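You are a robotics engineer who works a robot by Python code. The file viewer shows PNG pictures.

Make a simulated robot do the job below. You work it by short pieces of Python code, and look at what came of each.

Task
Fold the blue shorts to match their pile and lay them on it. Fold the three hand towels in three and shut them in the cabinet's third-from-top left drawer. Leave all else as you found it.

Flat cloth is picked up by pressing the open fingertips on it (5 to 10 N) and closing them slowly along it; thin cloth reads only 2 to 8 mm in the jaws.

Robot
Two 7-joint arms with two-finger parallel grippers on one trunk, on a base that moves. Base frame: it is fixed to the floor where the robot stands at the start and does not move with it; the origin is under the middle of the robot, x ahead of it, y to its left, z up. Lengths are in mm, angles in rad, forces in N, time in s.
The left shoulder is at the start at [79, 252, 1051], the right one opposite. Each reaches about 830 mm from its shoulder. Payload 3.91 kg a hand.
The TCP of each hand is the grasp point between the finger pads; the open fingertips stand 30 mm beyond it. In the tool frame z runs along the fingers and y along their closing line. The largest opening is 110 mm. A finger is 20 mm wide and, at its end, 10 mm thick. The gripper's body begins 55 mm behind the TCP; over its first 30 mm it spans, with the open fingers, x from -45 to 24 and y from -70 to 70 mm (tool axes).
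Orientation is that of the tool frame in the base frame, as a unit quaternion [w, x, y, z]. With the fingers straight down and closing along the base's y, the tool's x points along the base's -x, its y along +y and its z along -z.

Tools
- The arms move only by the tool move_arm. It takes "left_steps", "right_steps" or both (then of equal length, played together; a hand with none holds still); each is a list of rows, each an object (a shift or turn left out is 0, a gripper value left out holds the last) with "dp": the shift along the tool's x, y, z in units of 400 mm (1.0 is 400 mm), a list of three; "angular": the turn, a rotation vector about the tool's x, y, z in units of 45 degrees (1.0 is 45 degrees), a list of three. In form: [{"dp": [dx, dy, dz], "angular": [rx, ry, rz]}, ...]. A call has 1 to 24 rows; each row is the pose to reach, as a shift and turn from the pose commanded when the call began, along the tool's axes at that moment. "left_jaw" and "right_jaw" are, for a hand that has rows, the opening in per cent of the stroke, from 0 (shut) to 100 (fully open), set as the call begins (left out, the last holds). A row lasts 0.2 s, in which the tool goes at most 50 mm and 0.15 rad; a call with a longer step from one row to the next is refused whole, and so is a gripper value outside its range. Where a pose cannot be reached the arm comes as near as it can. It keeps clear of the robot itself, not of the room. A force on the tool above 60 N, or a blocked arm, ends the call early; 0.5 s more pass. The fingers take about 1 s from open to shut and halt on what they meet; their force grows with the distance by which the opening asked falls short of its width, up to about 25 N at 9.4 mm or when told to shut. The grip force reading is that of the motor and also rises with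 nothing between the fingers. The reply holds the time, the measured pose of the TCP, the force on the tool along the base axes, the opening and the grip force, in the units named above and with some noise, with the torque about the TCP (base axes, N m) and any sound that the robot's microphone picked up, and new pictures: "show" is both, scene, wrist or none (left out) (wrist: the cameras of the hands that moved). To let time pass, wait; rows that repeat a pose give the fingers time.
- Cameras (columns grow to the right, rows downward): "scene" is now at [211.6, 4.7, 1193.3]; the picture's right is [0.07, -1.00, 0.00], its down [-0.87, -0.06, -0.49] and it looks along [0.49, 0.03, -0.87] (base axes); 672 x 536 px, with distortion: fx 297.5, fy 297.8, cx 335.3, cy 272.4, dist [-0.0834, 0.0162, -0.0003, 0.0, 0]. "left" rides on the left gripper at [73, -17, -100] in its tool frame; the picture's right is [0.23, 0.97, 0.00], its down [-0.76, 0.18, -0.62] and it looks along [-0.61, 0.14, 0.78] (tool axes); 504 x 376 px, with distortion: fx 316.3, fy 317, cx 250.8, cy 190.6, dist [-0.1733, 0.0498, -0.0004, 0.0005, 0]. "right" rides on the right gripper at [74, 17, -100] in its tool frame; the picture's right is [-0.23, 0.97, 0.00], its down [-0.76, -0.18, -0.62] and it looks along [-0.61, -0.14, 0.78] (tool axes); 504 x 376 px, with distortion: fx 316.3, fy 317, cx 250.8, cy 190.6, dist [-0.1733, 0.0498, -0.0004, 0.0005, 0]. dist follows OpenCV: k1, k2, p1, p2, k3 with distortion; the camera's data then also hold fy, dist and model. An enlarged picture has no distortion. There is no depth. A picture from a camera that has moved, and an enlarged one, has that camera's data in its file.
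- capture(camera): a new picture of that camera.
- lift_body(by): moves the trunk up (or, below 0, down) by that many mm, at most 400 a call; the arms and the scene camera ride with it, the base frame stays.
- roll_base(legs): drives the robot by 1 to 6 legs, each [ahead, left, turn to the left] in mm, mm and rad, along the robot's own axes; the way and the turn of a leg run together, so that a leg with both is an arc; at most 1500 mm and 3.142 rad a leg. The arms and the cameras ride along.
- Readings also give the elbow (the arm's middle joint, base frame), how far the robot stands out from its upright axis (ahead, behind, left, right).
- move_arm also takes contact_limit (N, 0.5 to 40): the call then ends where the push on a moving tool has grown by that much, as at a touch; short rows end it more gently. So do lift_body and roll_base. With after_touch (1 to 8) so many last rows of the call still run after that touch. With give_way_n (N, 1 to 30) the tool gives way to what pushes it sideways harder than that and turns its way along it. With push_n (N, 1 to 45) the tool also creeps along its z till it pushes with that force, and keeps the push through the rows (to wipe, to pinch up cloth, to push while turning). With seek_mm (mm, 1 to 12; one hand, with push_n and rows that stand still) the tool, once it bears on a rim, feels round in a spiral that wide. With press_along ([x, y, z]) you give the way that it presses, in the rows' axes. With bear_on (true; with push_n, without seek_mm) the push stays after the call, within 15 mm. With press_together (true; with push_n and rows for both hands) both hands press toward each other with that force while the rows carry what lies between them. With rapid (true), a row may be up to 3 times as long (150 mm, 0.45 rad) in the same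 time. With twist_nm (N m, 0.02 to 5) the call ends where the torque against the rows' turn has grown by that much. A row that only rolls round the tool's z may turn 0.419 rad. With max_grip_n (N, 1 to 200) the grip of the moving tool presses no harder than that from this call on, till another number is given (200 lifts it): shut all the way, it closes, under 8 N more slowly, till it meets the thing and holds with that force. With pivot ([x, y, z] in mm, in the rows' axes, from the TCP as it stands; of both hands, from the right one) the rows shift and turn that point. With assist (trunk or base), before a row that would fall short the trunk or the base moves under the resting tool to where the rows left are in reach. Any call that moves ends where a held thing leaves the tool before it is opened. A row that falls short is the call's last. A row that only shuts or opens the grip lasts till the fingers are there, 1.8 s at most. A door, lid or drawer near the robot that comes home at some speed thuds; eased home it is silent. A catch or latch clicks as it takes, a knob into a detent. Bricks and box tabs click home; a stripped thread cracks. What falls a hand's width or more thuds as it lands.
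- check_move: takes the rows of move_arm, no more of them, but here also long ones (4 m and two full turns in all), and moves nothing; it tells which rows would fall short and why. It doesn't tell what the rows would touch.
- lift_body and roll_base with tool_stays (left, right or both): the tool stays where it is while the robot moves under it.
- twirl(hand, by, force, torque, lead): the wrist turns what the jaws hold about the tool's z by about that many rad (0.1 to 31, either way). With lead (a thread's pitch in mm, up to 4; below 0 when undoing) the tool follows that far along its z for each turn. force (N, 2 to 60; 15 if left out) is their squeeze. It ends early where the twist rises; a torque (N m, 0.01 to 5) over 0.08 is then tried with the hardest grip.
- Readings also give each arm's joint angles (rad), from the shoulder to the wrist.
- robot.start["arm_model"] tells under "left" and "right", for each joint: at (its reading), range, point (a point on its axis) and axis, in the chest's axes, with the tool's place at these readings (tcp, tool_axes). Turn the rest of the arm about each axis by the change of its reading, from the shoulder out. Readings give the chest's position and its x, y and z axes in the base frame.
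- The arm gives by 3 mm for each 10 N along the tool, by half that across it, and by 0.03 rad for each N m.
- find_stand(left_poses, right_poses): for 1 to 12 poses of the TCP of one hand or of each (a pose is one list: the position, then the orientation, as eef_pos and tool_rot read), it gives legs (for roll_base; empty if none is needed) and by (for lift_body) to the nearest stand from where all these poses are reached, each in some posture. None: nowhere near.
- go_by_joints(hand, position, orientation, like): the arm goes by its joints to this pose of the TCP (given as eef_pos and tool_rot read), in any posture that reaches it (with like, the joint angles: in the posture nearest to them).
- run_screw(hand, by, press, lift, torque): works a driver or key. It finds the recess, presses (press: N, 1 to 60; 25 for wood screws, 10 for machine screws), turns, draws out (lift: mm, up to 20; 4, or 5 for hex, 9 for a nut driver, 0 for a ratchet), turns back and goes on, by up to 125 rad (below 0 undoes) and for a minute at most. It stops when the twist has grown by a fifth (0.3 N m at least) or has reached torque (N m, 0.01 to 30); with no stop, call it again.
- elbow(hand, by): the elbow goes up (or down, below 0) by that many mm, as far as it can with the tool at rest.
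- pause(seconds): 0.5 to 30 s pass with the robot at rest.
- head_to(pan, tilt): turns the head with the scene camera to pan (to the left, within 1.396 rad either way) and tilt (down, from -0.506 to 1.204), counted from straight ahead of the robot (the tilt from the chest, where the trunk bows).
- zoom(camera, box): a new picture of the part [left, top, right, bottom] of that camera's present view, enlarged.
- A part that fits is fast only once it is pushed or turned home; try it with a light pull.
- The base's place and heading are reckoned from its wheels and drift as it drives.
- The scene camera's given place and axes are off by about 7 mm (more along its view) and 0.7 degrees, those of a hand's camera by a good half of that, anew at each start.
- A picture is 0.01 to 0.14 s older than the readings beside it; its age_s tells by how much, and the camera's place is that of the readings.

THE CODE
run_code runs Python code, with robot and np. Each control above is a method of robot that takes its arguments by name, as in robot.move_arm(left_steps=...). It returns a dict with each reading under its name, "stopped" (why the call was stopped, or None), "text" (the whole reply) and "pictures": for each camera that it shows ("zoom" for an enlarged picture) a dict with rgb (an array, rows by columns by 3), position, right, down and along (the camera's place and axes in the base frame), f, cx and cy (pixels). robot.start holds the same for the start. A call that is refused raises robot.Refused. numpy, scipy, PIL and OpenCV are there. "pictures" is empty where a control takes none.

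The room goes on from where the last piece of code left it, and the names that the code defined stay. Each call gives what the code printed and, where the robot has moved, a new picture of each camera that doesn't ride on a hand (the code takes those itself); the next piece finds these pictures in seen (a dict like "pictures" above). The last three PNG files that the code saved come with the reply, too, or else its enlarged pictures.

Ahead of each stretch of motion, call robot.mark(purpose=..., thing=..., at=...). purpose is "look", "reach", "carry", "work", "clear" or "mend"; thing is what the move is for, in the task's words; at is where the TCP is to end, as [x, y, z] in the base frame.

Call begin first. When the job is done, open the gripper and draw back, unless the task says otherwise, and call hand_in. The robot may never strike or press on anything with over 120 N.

Request:
begin()

```text
The code runs in /workdir/runs/start0.
t: 0.0
left_eef_pos: [341.6, 267.9, 642.7]
left_tool_rot: [-0.003, 0.001, 1.0, 0.004]
left_wrist_force: [0.0, 0.0, 0.0]
left_ft_torque: [0.0, 0.0, 0.0]
left_finger_gap: 110.0
left_finger_force: 0.0
left_joint angles: [0.684, 0.84, -0.627, 2.206, 0.73, -1.696, 0.864]
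left_elbow: [128.0, 488.0, 819.0]
right_eef_pos: [295.3, -53.5, 635.1]
right_tool_rot: [0.004, -0.003, 1.0, 0.0]
right_wrist_force: [0.0, 0.0, 0.0]
right_ft_torque: [0.0, 0.0, 0.0]
right_finger_gap: 110.0
right_finger_force: 0.1
right_joint angles: [1.243, 0.422, -1.477, 2.105, 0.705, -1.71, 1.573]
right_elbow: [277.2, -361.0, 805.2]
trunk travel left (down, up): [-313.0, 202.0]
robot x, y, heading: [1.8, 0.5, -0.002]
stands out: [390.0, 310.0, 560.0, 420.0]
chest position: [61.6, -0.2, 1061.6]
chest axes: [[0.8394, 0.0, -0.5436], [0.0, 1.0, 0.0], [0.5436, 0.0, 0.8394]]
head pan, tilt: [0.068, 1.058]
at 0 s; pictures: scene
```

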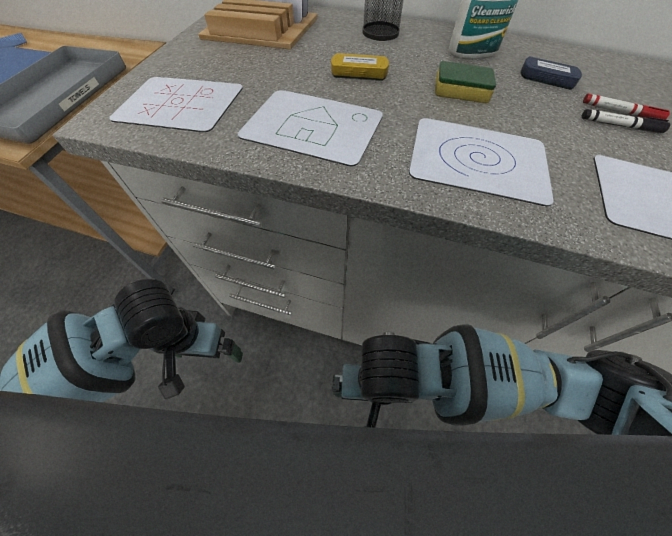

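```python
import numpy as np, cv2
from PIL import Image
print({k:v for k,v in robot.start.items() if k not in('pictures','text')})
def save(p,name,scale=1):
    im=Image.fromarray(p['rgb'])
    if scale!=1: im=im.resize((int(im.width*scale),int(im.height*scale)),Image.LANCZOS)
    im.save(name)
robot.mark(purpose="look",thing="the room",at=[341.6,267.9,642.7])
r=robot.head_to(pan=0.9,tilt=0.65)
print(r['text'])
P1=r['pictures']['scene']
print({k:v for k,v in P1.items() if k!='rgb'})
save(P1,'a.png',2)
```

```text
{'stopped': None, 't': 0.0, 'left_eef_pos': [341.6, 267.9, 642.7], 'left_tool_rot': [-0.003, 0.001, 1.0, 0.004], 'left_wrist_force': [0.0, 0.0, 0.0], 'left_ft_torque': [0.0, 0.0, 0.0], 'left_finger_gap': 110.0, 'left_finger_force': 0.0, 'left_joint angles': [0.684, 0.84, -0.627, 2.206, 0.73, -1.696, 0.864], 'left_elbow': [128.0, 488.0, 819.0], 'right_eef_pos': [295.3, -53.5, 635.1], 'right_tool_rot': [0.004, -0.003, 1.0, 0.0], 'right_wrist_force': [0.0, 0.0, 0.0], 'right_ft_torque': [0.0, 0.0, 0.0], 'right_finger_gap': 110.0, 'right_finger_force': 0.1, 'right_joint angles': [1.243, 0.422, -1.477, 2.105, 0.705, -1.71, 1.573], 'right_elbow': [277.2, -361.0, 805.2], 'trunk travel left (down, up)': [-313.0, 202.0], 'robot x, y, heading': [1.8, 0.5, -0.002], 'stands out': [390.0, 310.0, 560.0, 420.0], 'chest position': [61.6, -0.2, 1061.6], 'chest axes': [[0.8394, 0.0, -0.5436], [0.0, 1.0, 0.0], [0.5436, 0.0, 0.8394]], 'head pan, tilt': [0.068, 1.058], 'arm_model': {'left': {'at': [0.6833, 0.83898, -0.6271, 2.20627, 0.72937, -1.69681, 0.86429], 'range': [[-1.15192, 2.96706], [-0.40143, 2.56563], [-2.56563, 2.56563], [0.03491, 2.51327], [-2.86234, 2.86234], [-2.00713, 2.00713], [-3.00197, 3.00197]], 'point': [[20.0, 182.0, 0.0], [20.0, 252.0, 0.0], [62.1, 326.3, -51.7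], [187.5, 487.8, -167.3], [260.7, 424.4, -132.8], [360.3, 266.2, -39.5], [389.9, 266.7, -85.9]], 'axis': [[0.0, -1.0, 0.0], [0.7755, 0.0, 0.6314], [-0.4219, -0.7439, 0.5182], [-0.0747, -0.5411, -0.8376], [-0.4768, 0.7571, -0.4466], [-0.6393, -0.6474, -0.415], [-0.5386, -0.0082, 0.8426]], 'slides': [False, False, False, False, False, False, False], 'tcp': [462.6, 267.8, -199.6], 'tool_axes': [[-0.8426, 0.0024, -0.5386], [-0.0024, 1.0, 0.0082], [0.5386, 0.0082, -0.8426]]}, 'right': {'at': [1.24302, 0.42185, -1.47637, 2.10574, 0.70546, -1.71095, 1.57184], 'range': [[-1.15192, 2.96706], [-0.40143, 2.56563], [-2.56563, 2.56563], [0.03491, 2.51327], [-2.86234, 2.86234], [-2.00713, 2.00713], [-3.00197, 3.00197]], 'point': [[20.0, -182.0, 0.0], [20.0, -252.0, 0.0], [106.2, -292.9, -29.3], [320.0, -361.0, -99.0], [340.5, -260.3, -96.0], [323.4, -53.5, -72.3], [353.6, -53.5, -118.3]], 'axis': [[0.0, -1.0, 0.0], [-0.3219, 0.0, -0.9468], [0.8638, -0.4094, -0.2937], [0.2839, -0.0861, 0.955], [-0.0822, 0.9901, 0.1137], [0.8356, 0.0063, 0.5494], [0.5494, 0.0004, -0.8356]], 'slides': [False, False, False, False, False, False, False], 'tcp': [427.7, -53.4, -231.1], 'tool_axes': [[-0.8356, -0.0052, -0.5494], [-0.0045, 1.0, -0.0025], [0.5494, 0.0004, -0.8356]]}}}
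t: 1.6
left_eef_pos: [341.6, 267.9, 642.7]
left_tool_rot: [-0.003, 0.001, 1.0, 0.004]
left_wrist_force: [0.0, -0.1, -0.1]
left_ft_torque: [0.01, 0.0, 0.0]
left_finger_gap: 110.0
left_finger_force: 0.0
left_joint angles: [0.684, 0.84, -0.627, 2.206, 0.73, -1.696, 0.864]
left_elbow: [128.0, 488.0, 819.0]
right_eef_pos: [295.3, -53.4, 635.1]
right_tool_rot: [0.004, -0.003, 1.0, 0.0]
right_wrist_force: [0.0, 0.0, 0.0]
right_ft_torque: [0.01, -0.01, 0.0]
right_finger_gap: 110.0
right_finger_force: 0.0
right_joint angles: [1.243, 0.422, -1.477, 2.105, 0.705, -1.71, 1.573]
right_elbow: [277.2, -361.0, 805.2]
trunk travel left (down, up): [-313.0, 202.0]
robot x, y, heading: [1.8, 0.5, -0.002]
stands out: [390.0, 310.0, 560.0, 420.0]
chest position: [61.6, -0.2, 1061.6]
chest axes: [[0.8394, 0.0, -0.5436], [0.0, 1.0, 0.0], [0.5436, 0.0, 0.8394]]
head pan, tilt: [0.899, 0.648]
{'position': array([ 199.9,   73. , 1227.3]), 'right': array([ 0.7828, -0.6223,  0.    ]), 'down': array([-0.3755, -0.4724, -0.7974]), 'along': array([ 0.4962,  0.6242, -0.6035]), 'f': 297.5, 'cx': 335.3, 'cy': 272.4, 'fy': 297.8, 'dist': array([-0.0834,  0.0162, -0.0003,  0.    ,  0.    ]), 'model': 'radial', 'age_s': 0.024}
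at 2 s; pictures: scene, a.png
```

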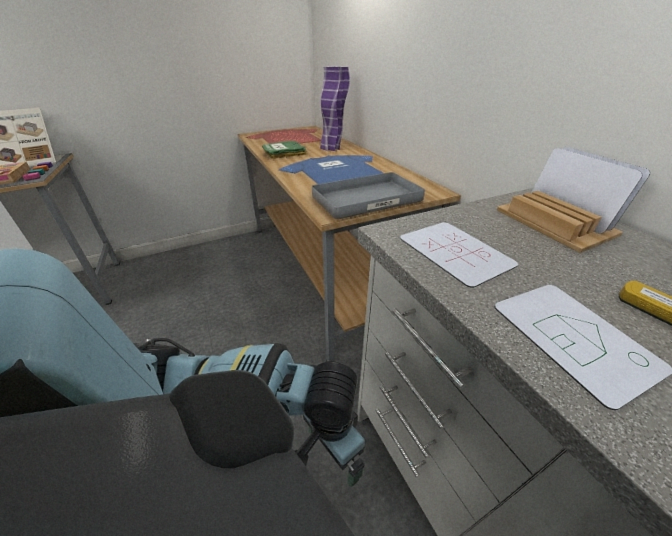

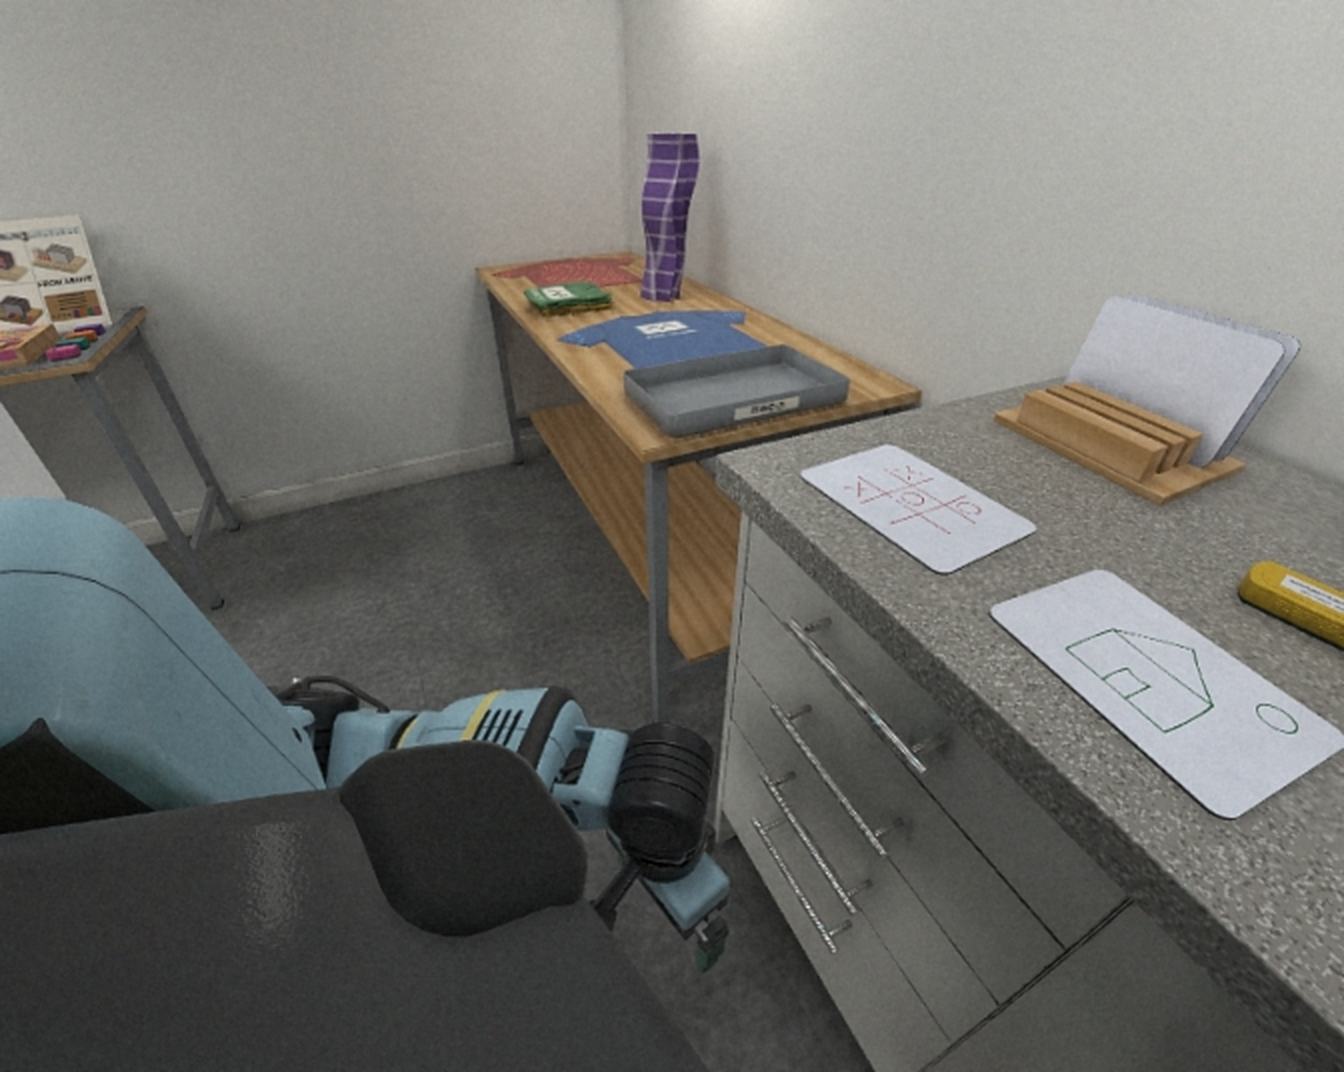

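```python
z=robot.zoom(camera='scene',box=[220,50,470,250])
save(z['pictures']['zoom'],'z1.png')
r=robot.head_to(pan=1.39,tilt=0.45)
P2=r['pictures']['scene']; save(P2,'b.png',2)
r=robot.head_to(pan=-1.2,tilt=0.5)
P3=r['pictures']['scene']; save(P3,'c.png',2)
```

```text
at 6 s; pictures: scene, z1.png, b.png, c.png
```

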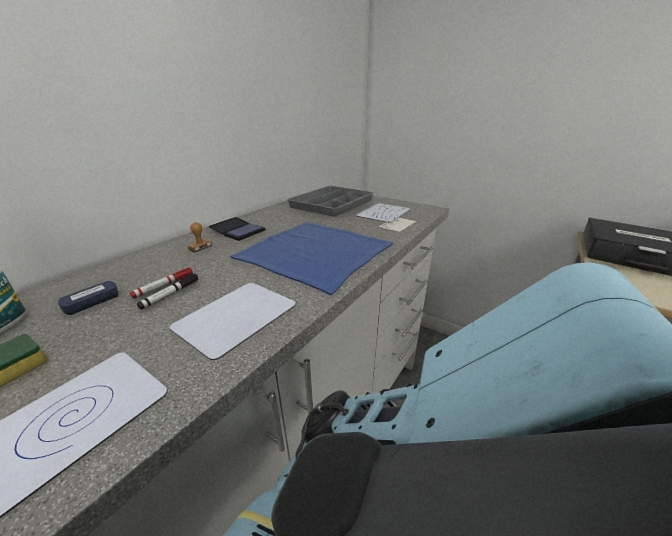

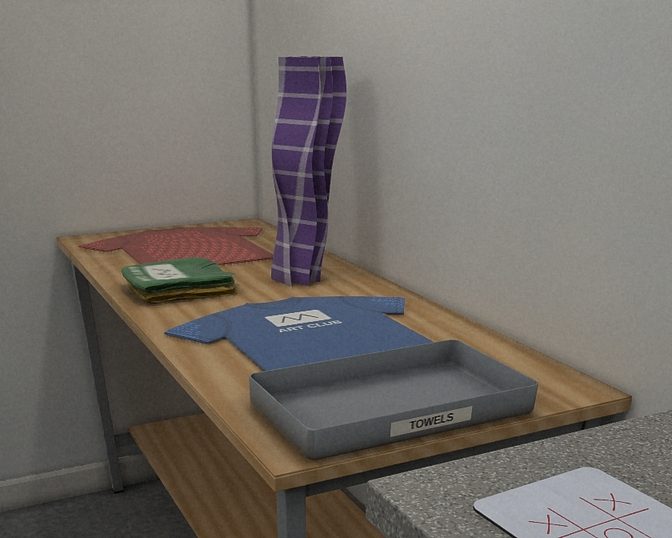

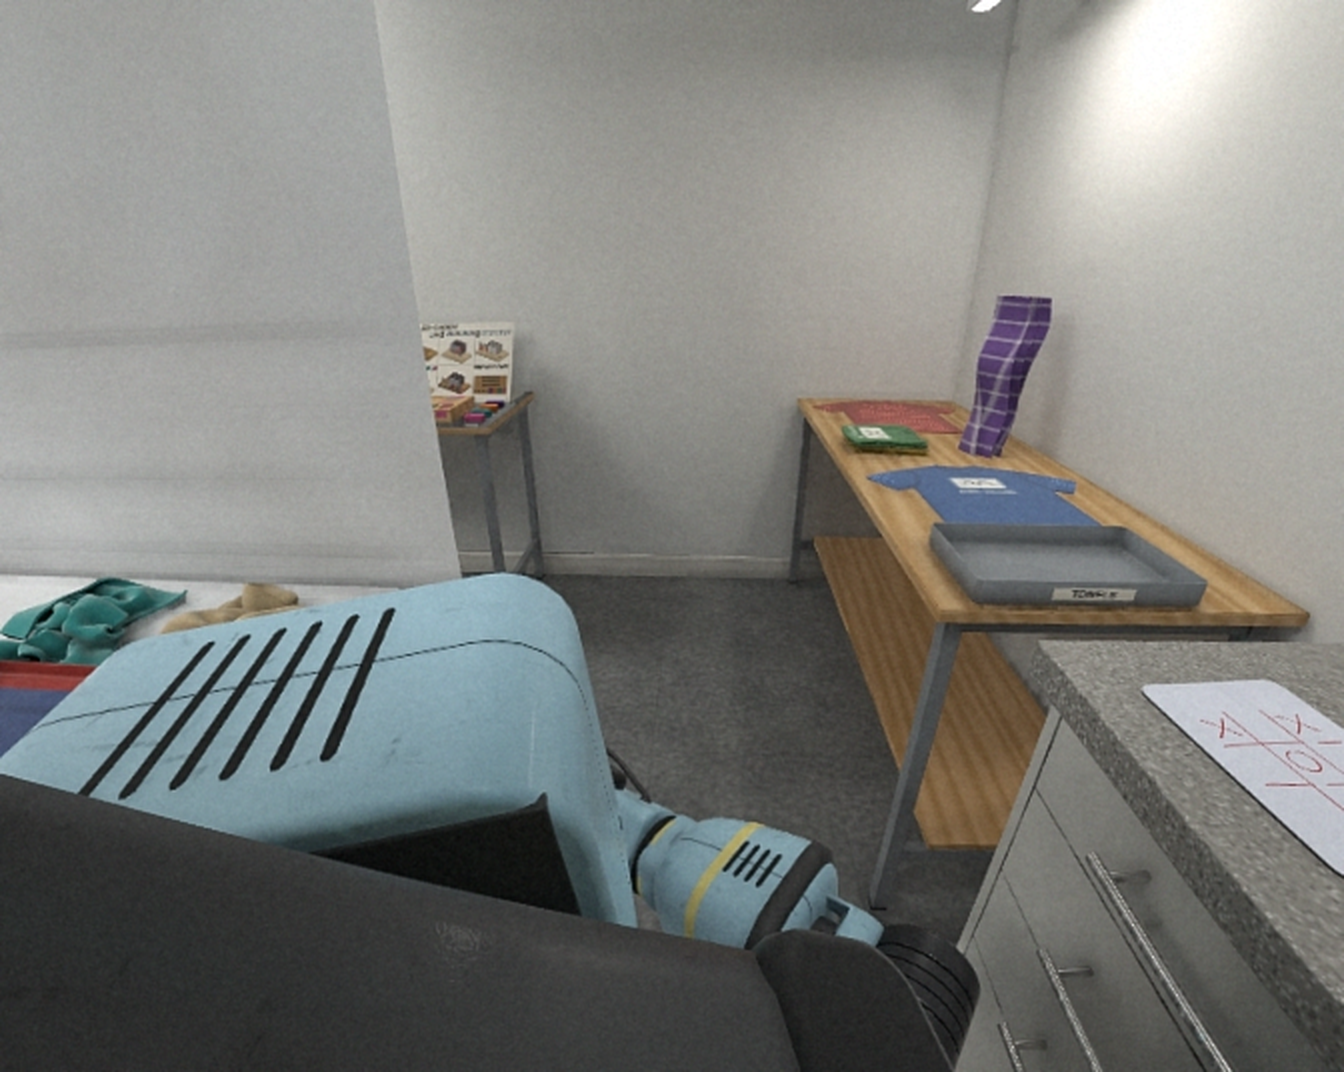

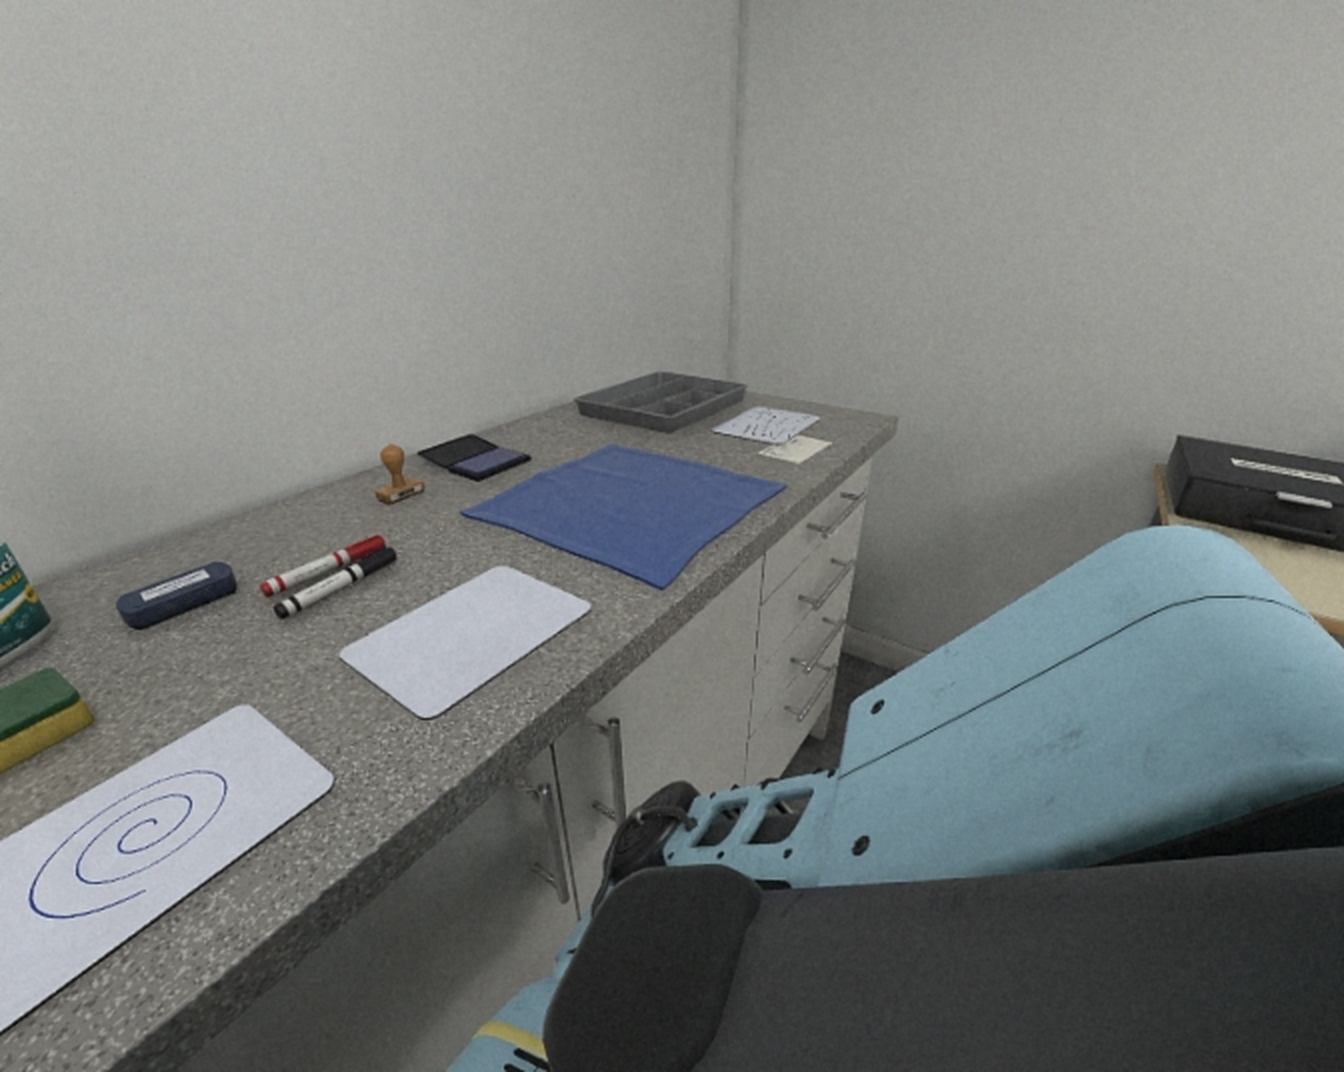

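```python
def ray(p,u,v):
    fx=p['f']; fy=p.get('fy',fx)
    d=p.get('dist',None)
    if d is not None and np.any(np.array(d)!=0):
        K=np.array([[fx,0,p['cx']],[0,fy,p['cy']],[0,0,1.]])
        x,y=cv2.undistortPointsIter(np.array([[[u,v]]],float),K,np.array(d,float),None,None,(3,100,1e-9))[0,0]
    else:
        x=(u-p['cx'])/fx; y=(v-p['cy'])/fy
    r=np.array(p['along'])+x*np.array(p['right'])+y*np.array(p['down'])
    return np.array(p['position'],float), r/np.linalg.norm(r)
def hit(p,u,v,z):
    o,r=ray(p,u,v); return o+r*(z-o[2])/r[2]
def hitp(p,u,v,n,c):
    o,r=ray(p,u,v); n=np.array(n,float); return o+r*(c-n@o)/(n@r)
def proj(p,X):
    X=np.atleast_2d(np.array(X,float))-np.array(p['position'])
    a=X@np.array(p['along']); x=X@np.array(p['right'])/a; y=X@np.array(p['down'])/a
    d=p.get('dist',None)
    if d is not None:
        k1,k2,p1,p2,k3=d; r2=x*x+y*y; s=1+k1*r2+k2*r2**2+k3*r2**3
        x,y=x*s+2*p1*x*y+p2*(r2+2*x*x), y*s+p1*(r2+2*y*y)+2*p2*x*y
    return np.stack([p['f']*x+p['cx'],p.get('fy',p['f'])*y+p['cy']],-1)
def tri(obs):
    A=np.zeros((3,3));b=np.zeros(3);rs=[]
    for p,u,v in obs:
        o,r=ray(p,u,v); M=np.eye(3)-np.outer(r,r); A+=M;b+=M@o; rs.append((o,r))
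    X=np.linalg.solve(A,b)
    return X,[round(float(np.linalg.norm(np.cross(X-o,r))),1) for o,r in rs]
np.set_printoptions(precision=1,suppress=True)
P0=robot.start['pictures']['scene']
print(tri([(P0,57,137),(P1,358,229),(P2,520,321)]))
print(tri([(P0,110,119),(P1,402,236),(P2,572,344)]))
print(tri([(P0,413,175),(P3,166,390)]),tri([(P0,551,204),(P3,166,390)]))
for z in (800,850,900):
    print(z,hit(P0,57,137,z),hit(P0,672,265,z),hit(P3,449,208,z))
print('floor',hit(P0,232,316,0),hit(P1,361,420,0),hit(P2,438,453,0),hit(P2,397,291,0),hit(P2,270,288,0),hit(P1,109,303,0),hit(P3,411,369,0))
for z in (700,750,800):
    print(z,hit(P2,230,290,z),hit(P2,0,287,z),hit(P2,50,305,z),hit(P2,0,370,z),hit(P2,470,306,z),hit(P3,578,234,z),hit(P3,672,310,z))
```

```text
(array([598.2, 492.2, 911.5]), [3.6, 1.5, 4.9])
(array([626.7, 398.1, 924.8]), [4.2, 2.8, 2.4])
(array([-171.5,   97.4, 1570.1]), [29.9, 29.9]) (array([ 483. , -252.7,  920.5]), [0.2, 0.2])
800 [742.8 677.6 800. ] [ 485.2 -548.2  800. ] [  167.  -1725.4   800. ]
850 [675.3 592.1 850. ] [ 450.4 -477.9  850. ] [  168.1 -1540.4   850. ]
900 [607.8 506.5 900. ] [ 415.6 -407.6  900. ] [  169.3 -1355.4   900. ]
floor [637.4 478.7   0. ] [656.9 475.1   0. ] [740.  783.1   0. ] [1081.6 2186.9    0. ] [   8.9 2438.1    0. ] [-101.7 1977.2    0. ] [  209.3 -1329.3     0. ]
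700 [ -57.5 1134.5  700. ] [-1039.7  1327.6   700. ] [-712.3 1131.5  700. ] [-623.6  784.9  700. ] [777.3 864.2 700. ] [ -521.3 -1888.    700. ] [ -604.6 -1178.9   700. ]
750 [ -37.6 1039.7  750. ] [-930.  1215.1  750. ] [-632.5 1036.9  750. ] [-551.9  722.   750. ] [720.8 794.1 750. ] [ -456.8 -1722.2   750. ] [ -532.5 -1078.5   750. ]
800 [-17.7 944.8 800. ] [-820.2 1102.6  800. ] [-552.7  942.3  800. ] [-480.3  659.1  800. ] [664.3 724.  800. ] [ -392.3 -1556.4   800. ] [-460.3 -978.2  800. ]
at 6 s; pictures: none, as the robot has not moved
```

```python
robot.mark(purpose="look",thing="table with the shorts and towels",at=[341.6,267.9,840])
r=robot.lift_body(by=200)
print(r['text'])
r=robot.head_to(pan=1.39,tilt=0.75)
P4=r['pictures']['scene']; save(P4,'b.png',2)
print({k:v for k,v in P4.items() if k!='rgb'})
```

```text
t: 8.6
left_eef_pos: [341.1, 266.9, 841.4]
left_tool_rot: [-0.007, 0.0, 1.0, 0.005]
left_wrist_force: [0.0, 0.4, 0.2]
left_ft_torque: [-0.07, -0.02, 0.0]
left_finger_gap: 110.0
left_finger_force: 0.1
left_joint angles: [0.422, 0.719, -0.654, 1.95, 0.752, -1.712, 0.74]
left_elbow: [103.0, 458.0, 1015.0]
right_eef_pos: [294.7, -53.9, 834.0]
right_tool_rot: [0.002, -0.002, 1.0, 0.001]
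right_wrist_force: [-0.1, -0.4, 0.0]
right_ft_torque: [0.05, -0.01, 0.0]
right_finger_gap: 110.0
right_finger_force: 0.0
right_joint angles: [0.627, 0.328, -1.126, 1.895, 0.6, -1.787, 1.204]
right_elbow: [169.8, -334.0, 981.0]
trunk travel left (down, up): [-513.0, 2.0]
robot x, y, heading: [1.7, 0.5, -0.002]
stands out: [400.0, 280.0, 540.0, 400.0]
chest position: [-16.2, -0.1, 1261.4]
chest axes: [[0.9919, 0.0, -0.1267], [0.0, 1.0, 0.0001], [0.1267, -0.0001, 0.9919]]
head pan, tilt: [-1.201, 0.499]
{'position': array([  26.6,   87.3, 1442. ]), 'right': array([ 1. , -0.2,  0. ]), 'down': array([-0.1, -0.7, -0.7]), 'along': array([ 0.1,  0.7, -0.7]), 'f': 297.5, 'cx': 335.3, 'cy': 272.4, 'fy': 297.8, 'dist': array([-0.1,  0. , -0. ,  0. ,  0. ]), 'model': 'radial', 'age_s': 0.043}
at 11 s; pictures: scene, b.png
```

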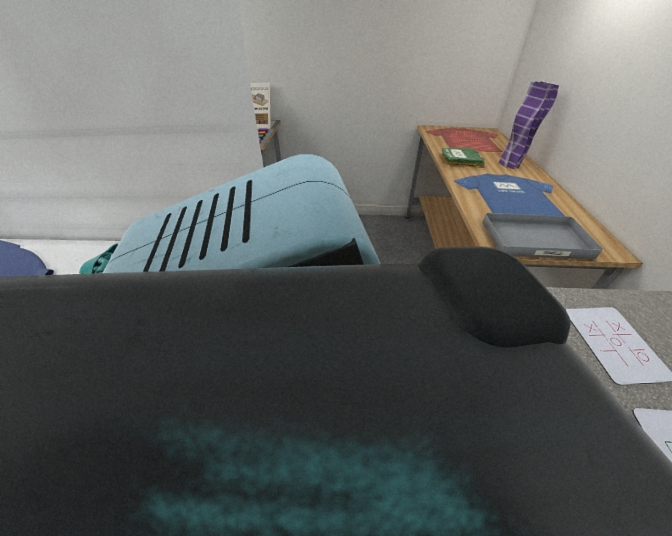

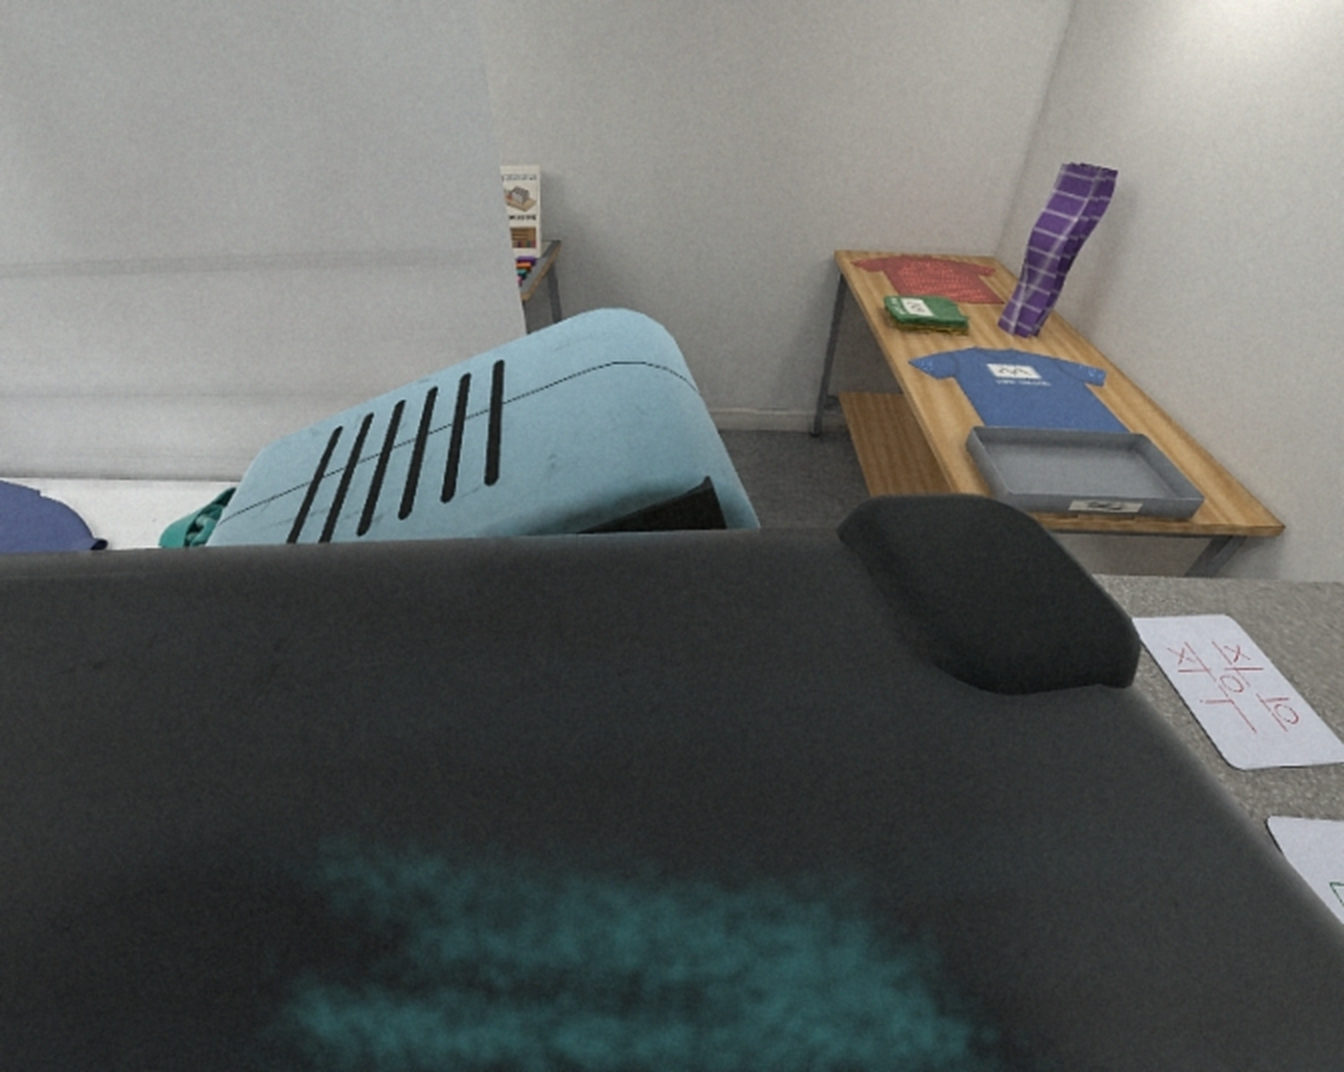

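```python
np.set_printoptions(precision=3,suppress=True)
# far edge line : compare planes
for z in (700,750,800,850,900):
    a=hit(P2,230,291,z);b=hit(P2,10,287,z);c=hit(P4,10,239,z);d=hit(P4,110,240,z)
    vv=np.array([.205,.979,0]);uu=np.array([.979,-.205,0])
    print(z,[(round(x@uu),round(x@vv)) for x in (a,b,c,d)])
print(tri([(P2,258,161),(P4,270,83)]))
print(tri([(P2,398,200),(P4,418,125)]))
print(tri([(P2,654,308),(P4,641,263)]))
```

```text
700 [(-286, 1091), (-1244, 1088), (-1513, 1074), (-999, 1068)]
750 [(-248, 1003), (-1117, 1001), (-1410, 1007), (-931, 1002)]
800 [(-209, 915), (-991, 913), (-1308, 941), (-863, 936)]
850 [(-170, 827), (-865, 825), (-1205, 875), (-795, 871)]
900 [(-132, 739), (-739, 737), (-1103, 809), (-727, 805)]
(array([  11.616, 2456.057, 1048.746]), [3.6, 3.6])
(array([1061.643, 2284.3  ,  760.25 ]), [4.8, 4.8])
(array([1308.092,  644.671,  759.473]), [1.7, 1.7])
at 11 s; pictures: none, as the robot has not moved
```

```python
def rot2(a): return np.array([[np.cos(a),-np.sin(a)],[np.sin(a),np.cos(a)]])
def leg_to(cur,tgt):
    th=(tgt[2]-cur[2]+np.pi)%(2*np.pi)-np.pi
    d=rot2(-cur[2])@(np.array(tgt[:2])-np.array(cur[:2]))
    s=np.sinc(th/2/np.pi)
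    l=rot2(-th/2)@d/s
    return [float(l[0]),float(l[1]),float(th)]
cur=r['robot x, y, heading']
L=leg_to(cur,[-139,-175,1.364]);print(L)
robot.mark(purpose="look",thing="table with the shorts and towels",at=[-330,215,841])
r=robot.roll_base(legs=[L])
print(r['text'])
r=robot.head_to(pan=0.7,tilt=0.55)
P5=r['pictures']['scene']; save(P5,'b.png',2)
```

```text
[-237.95721407984416, -51.63177318664707, 1.3659999999999997]
t: 15.3
left_eef_pos: [-355.3, 199.0, 842.1]
left_tool_rot: [-0.007, -0.651, 0.759, 0.001]
left_wrist_force: [-0.1, -0.1, -0.1]
left_ft_torque: [0.02, -0.03, -0.01]
left_finger_gap: 110.0
left_finger_force: 0.2
left_joint angles: [0.422, 0.721, -0.653, 1.953, 0.752, -1.712, 0.742]
left_elbow: [-579.9, -8.1, 1014.8]
right_eef_pos: [-45.3, 104.3, 834.9]
right_tool_rot: [0.002, -0.653, 0.758, 0.003]
right_wrist_force: [0.2, -0.4, -0.2]
right_ft_torque: [0.06, 0.02, 0.0]
right_finger_gap: 110.0
right_finger_force: 0.1
right_joint angles: [0.628, 0.328, -1.127, 1.897, 0.6, -1.789, 1.206]
right_elbow: [212.2, -62.0, 981.1]
trunk travel left (down, up): [-513.0, 1.0]
robot x, y, heading: [-143.9, -180.3, 1.418]
stands out: [400.0, 280.0, 540.0, 400.0]
chest position: [-145.6, -195.4, 1261.2]
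chest axes: [[0.1514, 0.9803, -0.1268], [-0.9883, 0.1527, 0.0001], [0.0195, 0.1253, 0.9919]]
head pan, tilt: [1.388, 0.752]
at 17 s; pictures: scene, b.png
```

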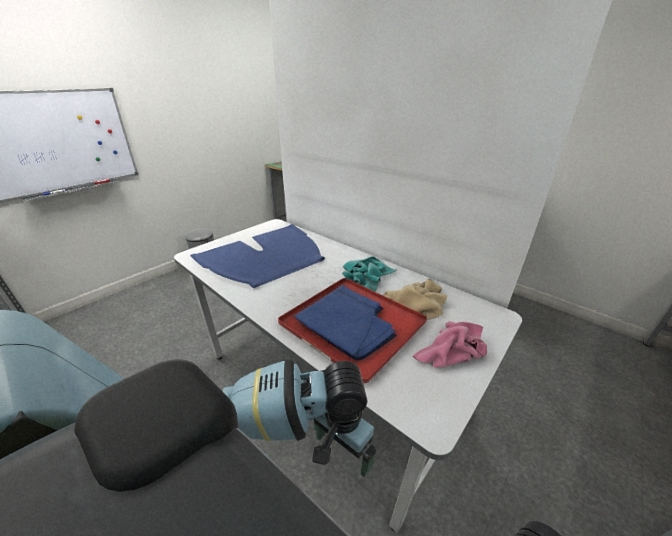

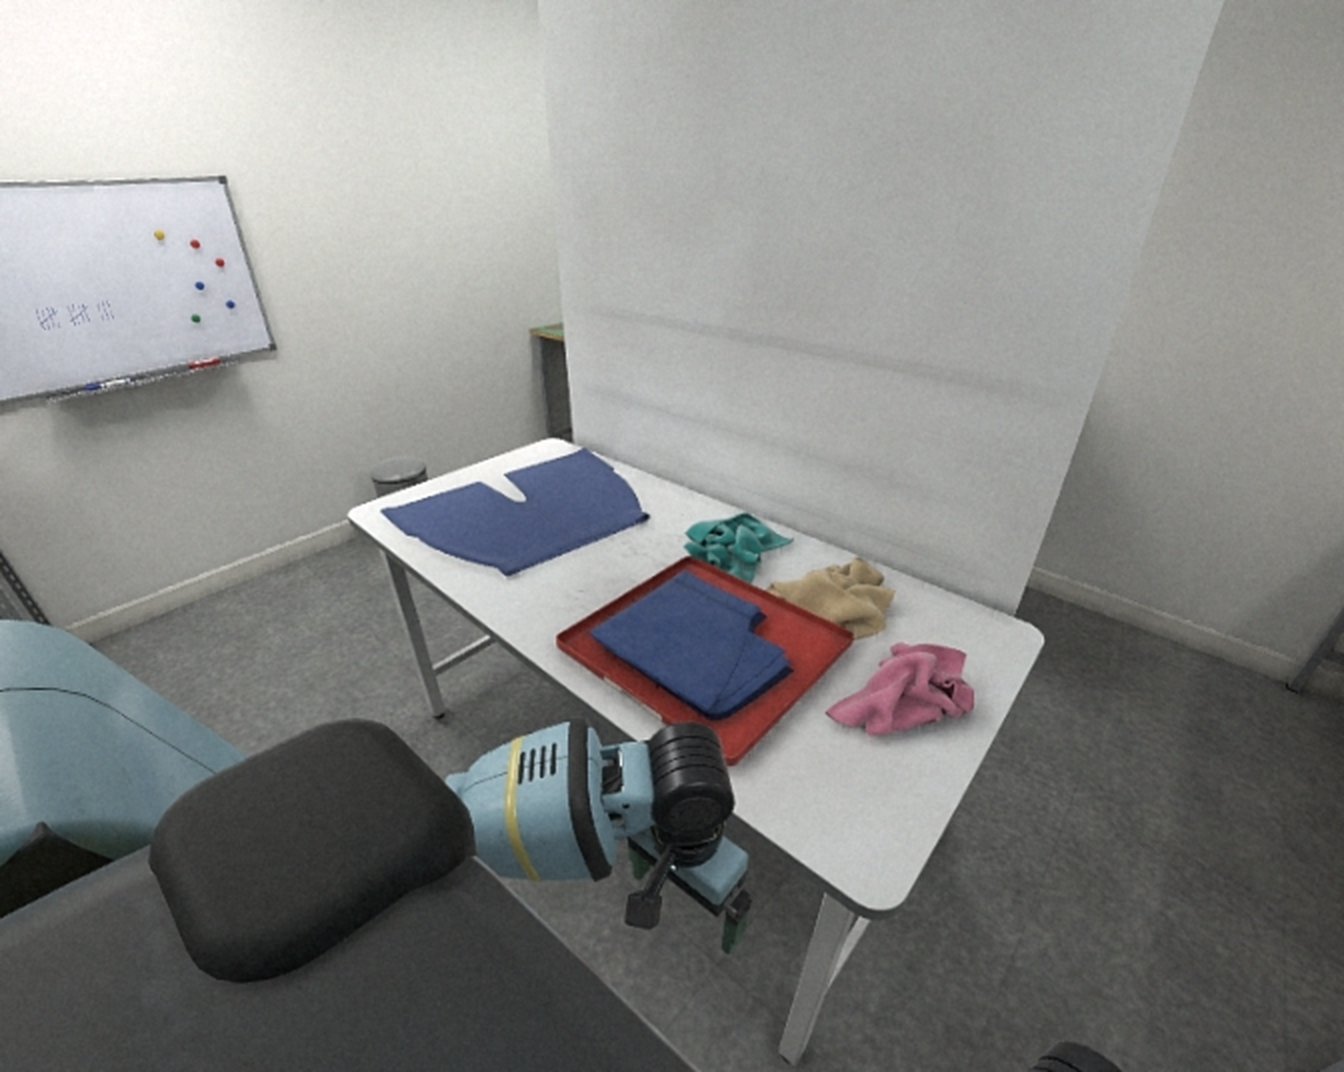

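```python
np.set_printoptions(precision=1,suppress=True)
z=robot.zoom(camera='scene',box=[270,265,440,400]); Z1=z['pictures']['zoom']; save(Z1,'z1.png',1.5)
z=robot.zoom(camera='scene',box=[170,190,340,325]); Z2=z['pictures']['zoom']; save(Z2,'z2.png',1.5)
z=robot.zoom(camera='scene',box=[330,240,510,384]); Z3=z['pictures']['zoom']; save(Z3,'z3.png',1.5)
for n,(u,v) in dict(nl=(172,257),fl=(277,217),fr=(524,316),nr=(442,459),s1=(190,255),s2=(252,287),s3=(325,258),s4=(292,224),t1=(278,319),t2=(345,279),t3=(427,317),t4=(367,380)).items():
    print(n,hit(P5,u,v,750))
print(hit(P5,396,531,0),hit(P5,219,358,0))
```

```text
nl [-1584.8   592.9   750. ]
fl [-1483.8  1294.2   750. ]
fr [ -18.8 1002.2  750. ]
nr [-155.8  326.4  750. ]
s1 [-1521.2   655.9   750. ]
s2 [-1033.9   614.3   750. ]
s3 [-907.5  989.1  750. ]
s4 [-1322.7  1250.1   750. ]
t1 [-803.1  513.7  750. ]
t2 [-728.   874.4  750. ]
t3 [-340.3  807.4  750. ]
t4 [-405.9  440.1  750. ]
[-197.2  386.6    0. ] [-1520.7   646.7     0. ]
at 17 s; pictures: z1.png, z2.png, z3.png
```

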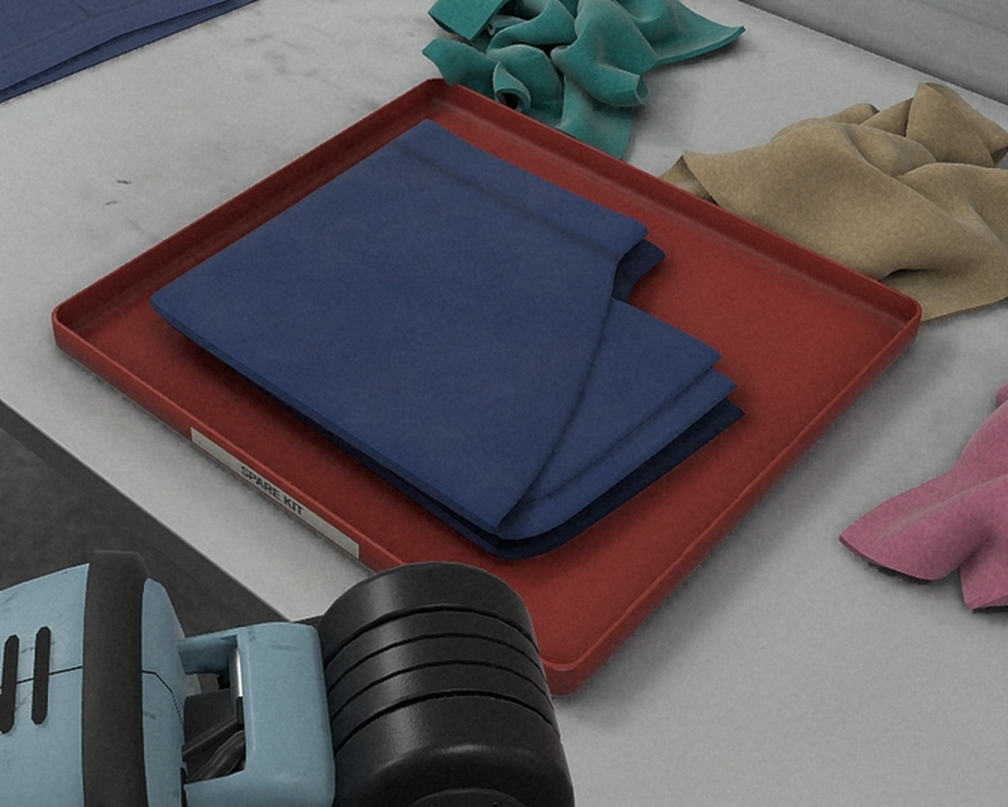

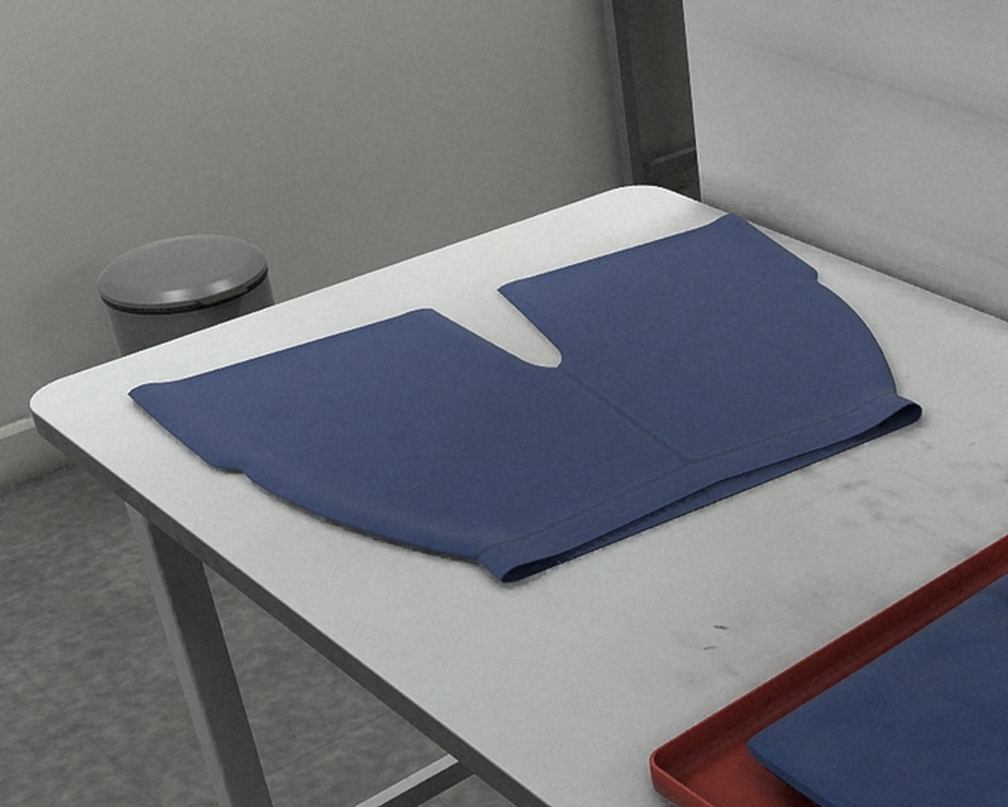

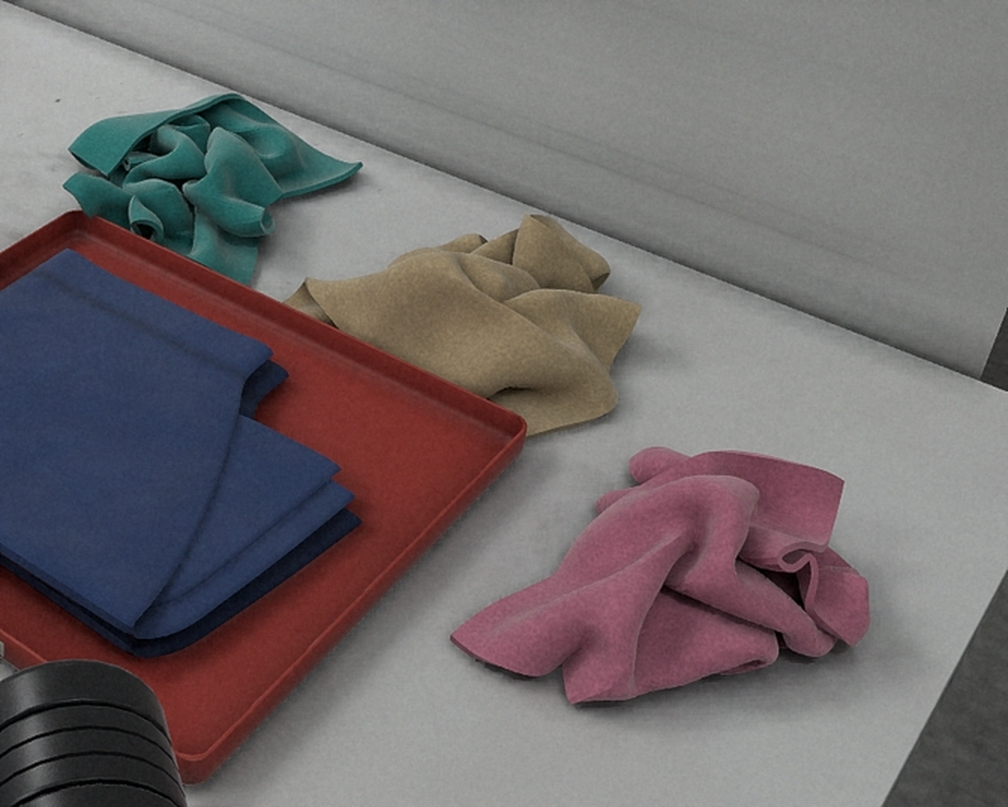

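```python
robot.mark(purpose="look",thing="aisle to the blue shorts",at=[-355,199,842])
r=robot.head_to(pan=1.39,tilt=0.35)
P6=r['pictures']['scene']; save(P6,'b.png',2)
for h in ('left','right'):
    c=robot.capture(camera=h); save(c['pictures'][h],h+'.png',1.5)
```

```text
at 18 s; pictures: scene, b.png, left.png, right.png
```

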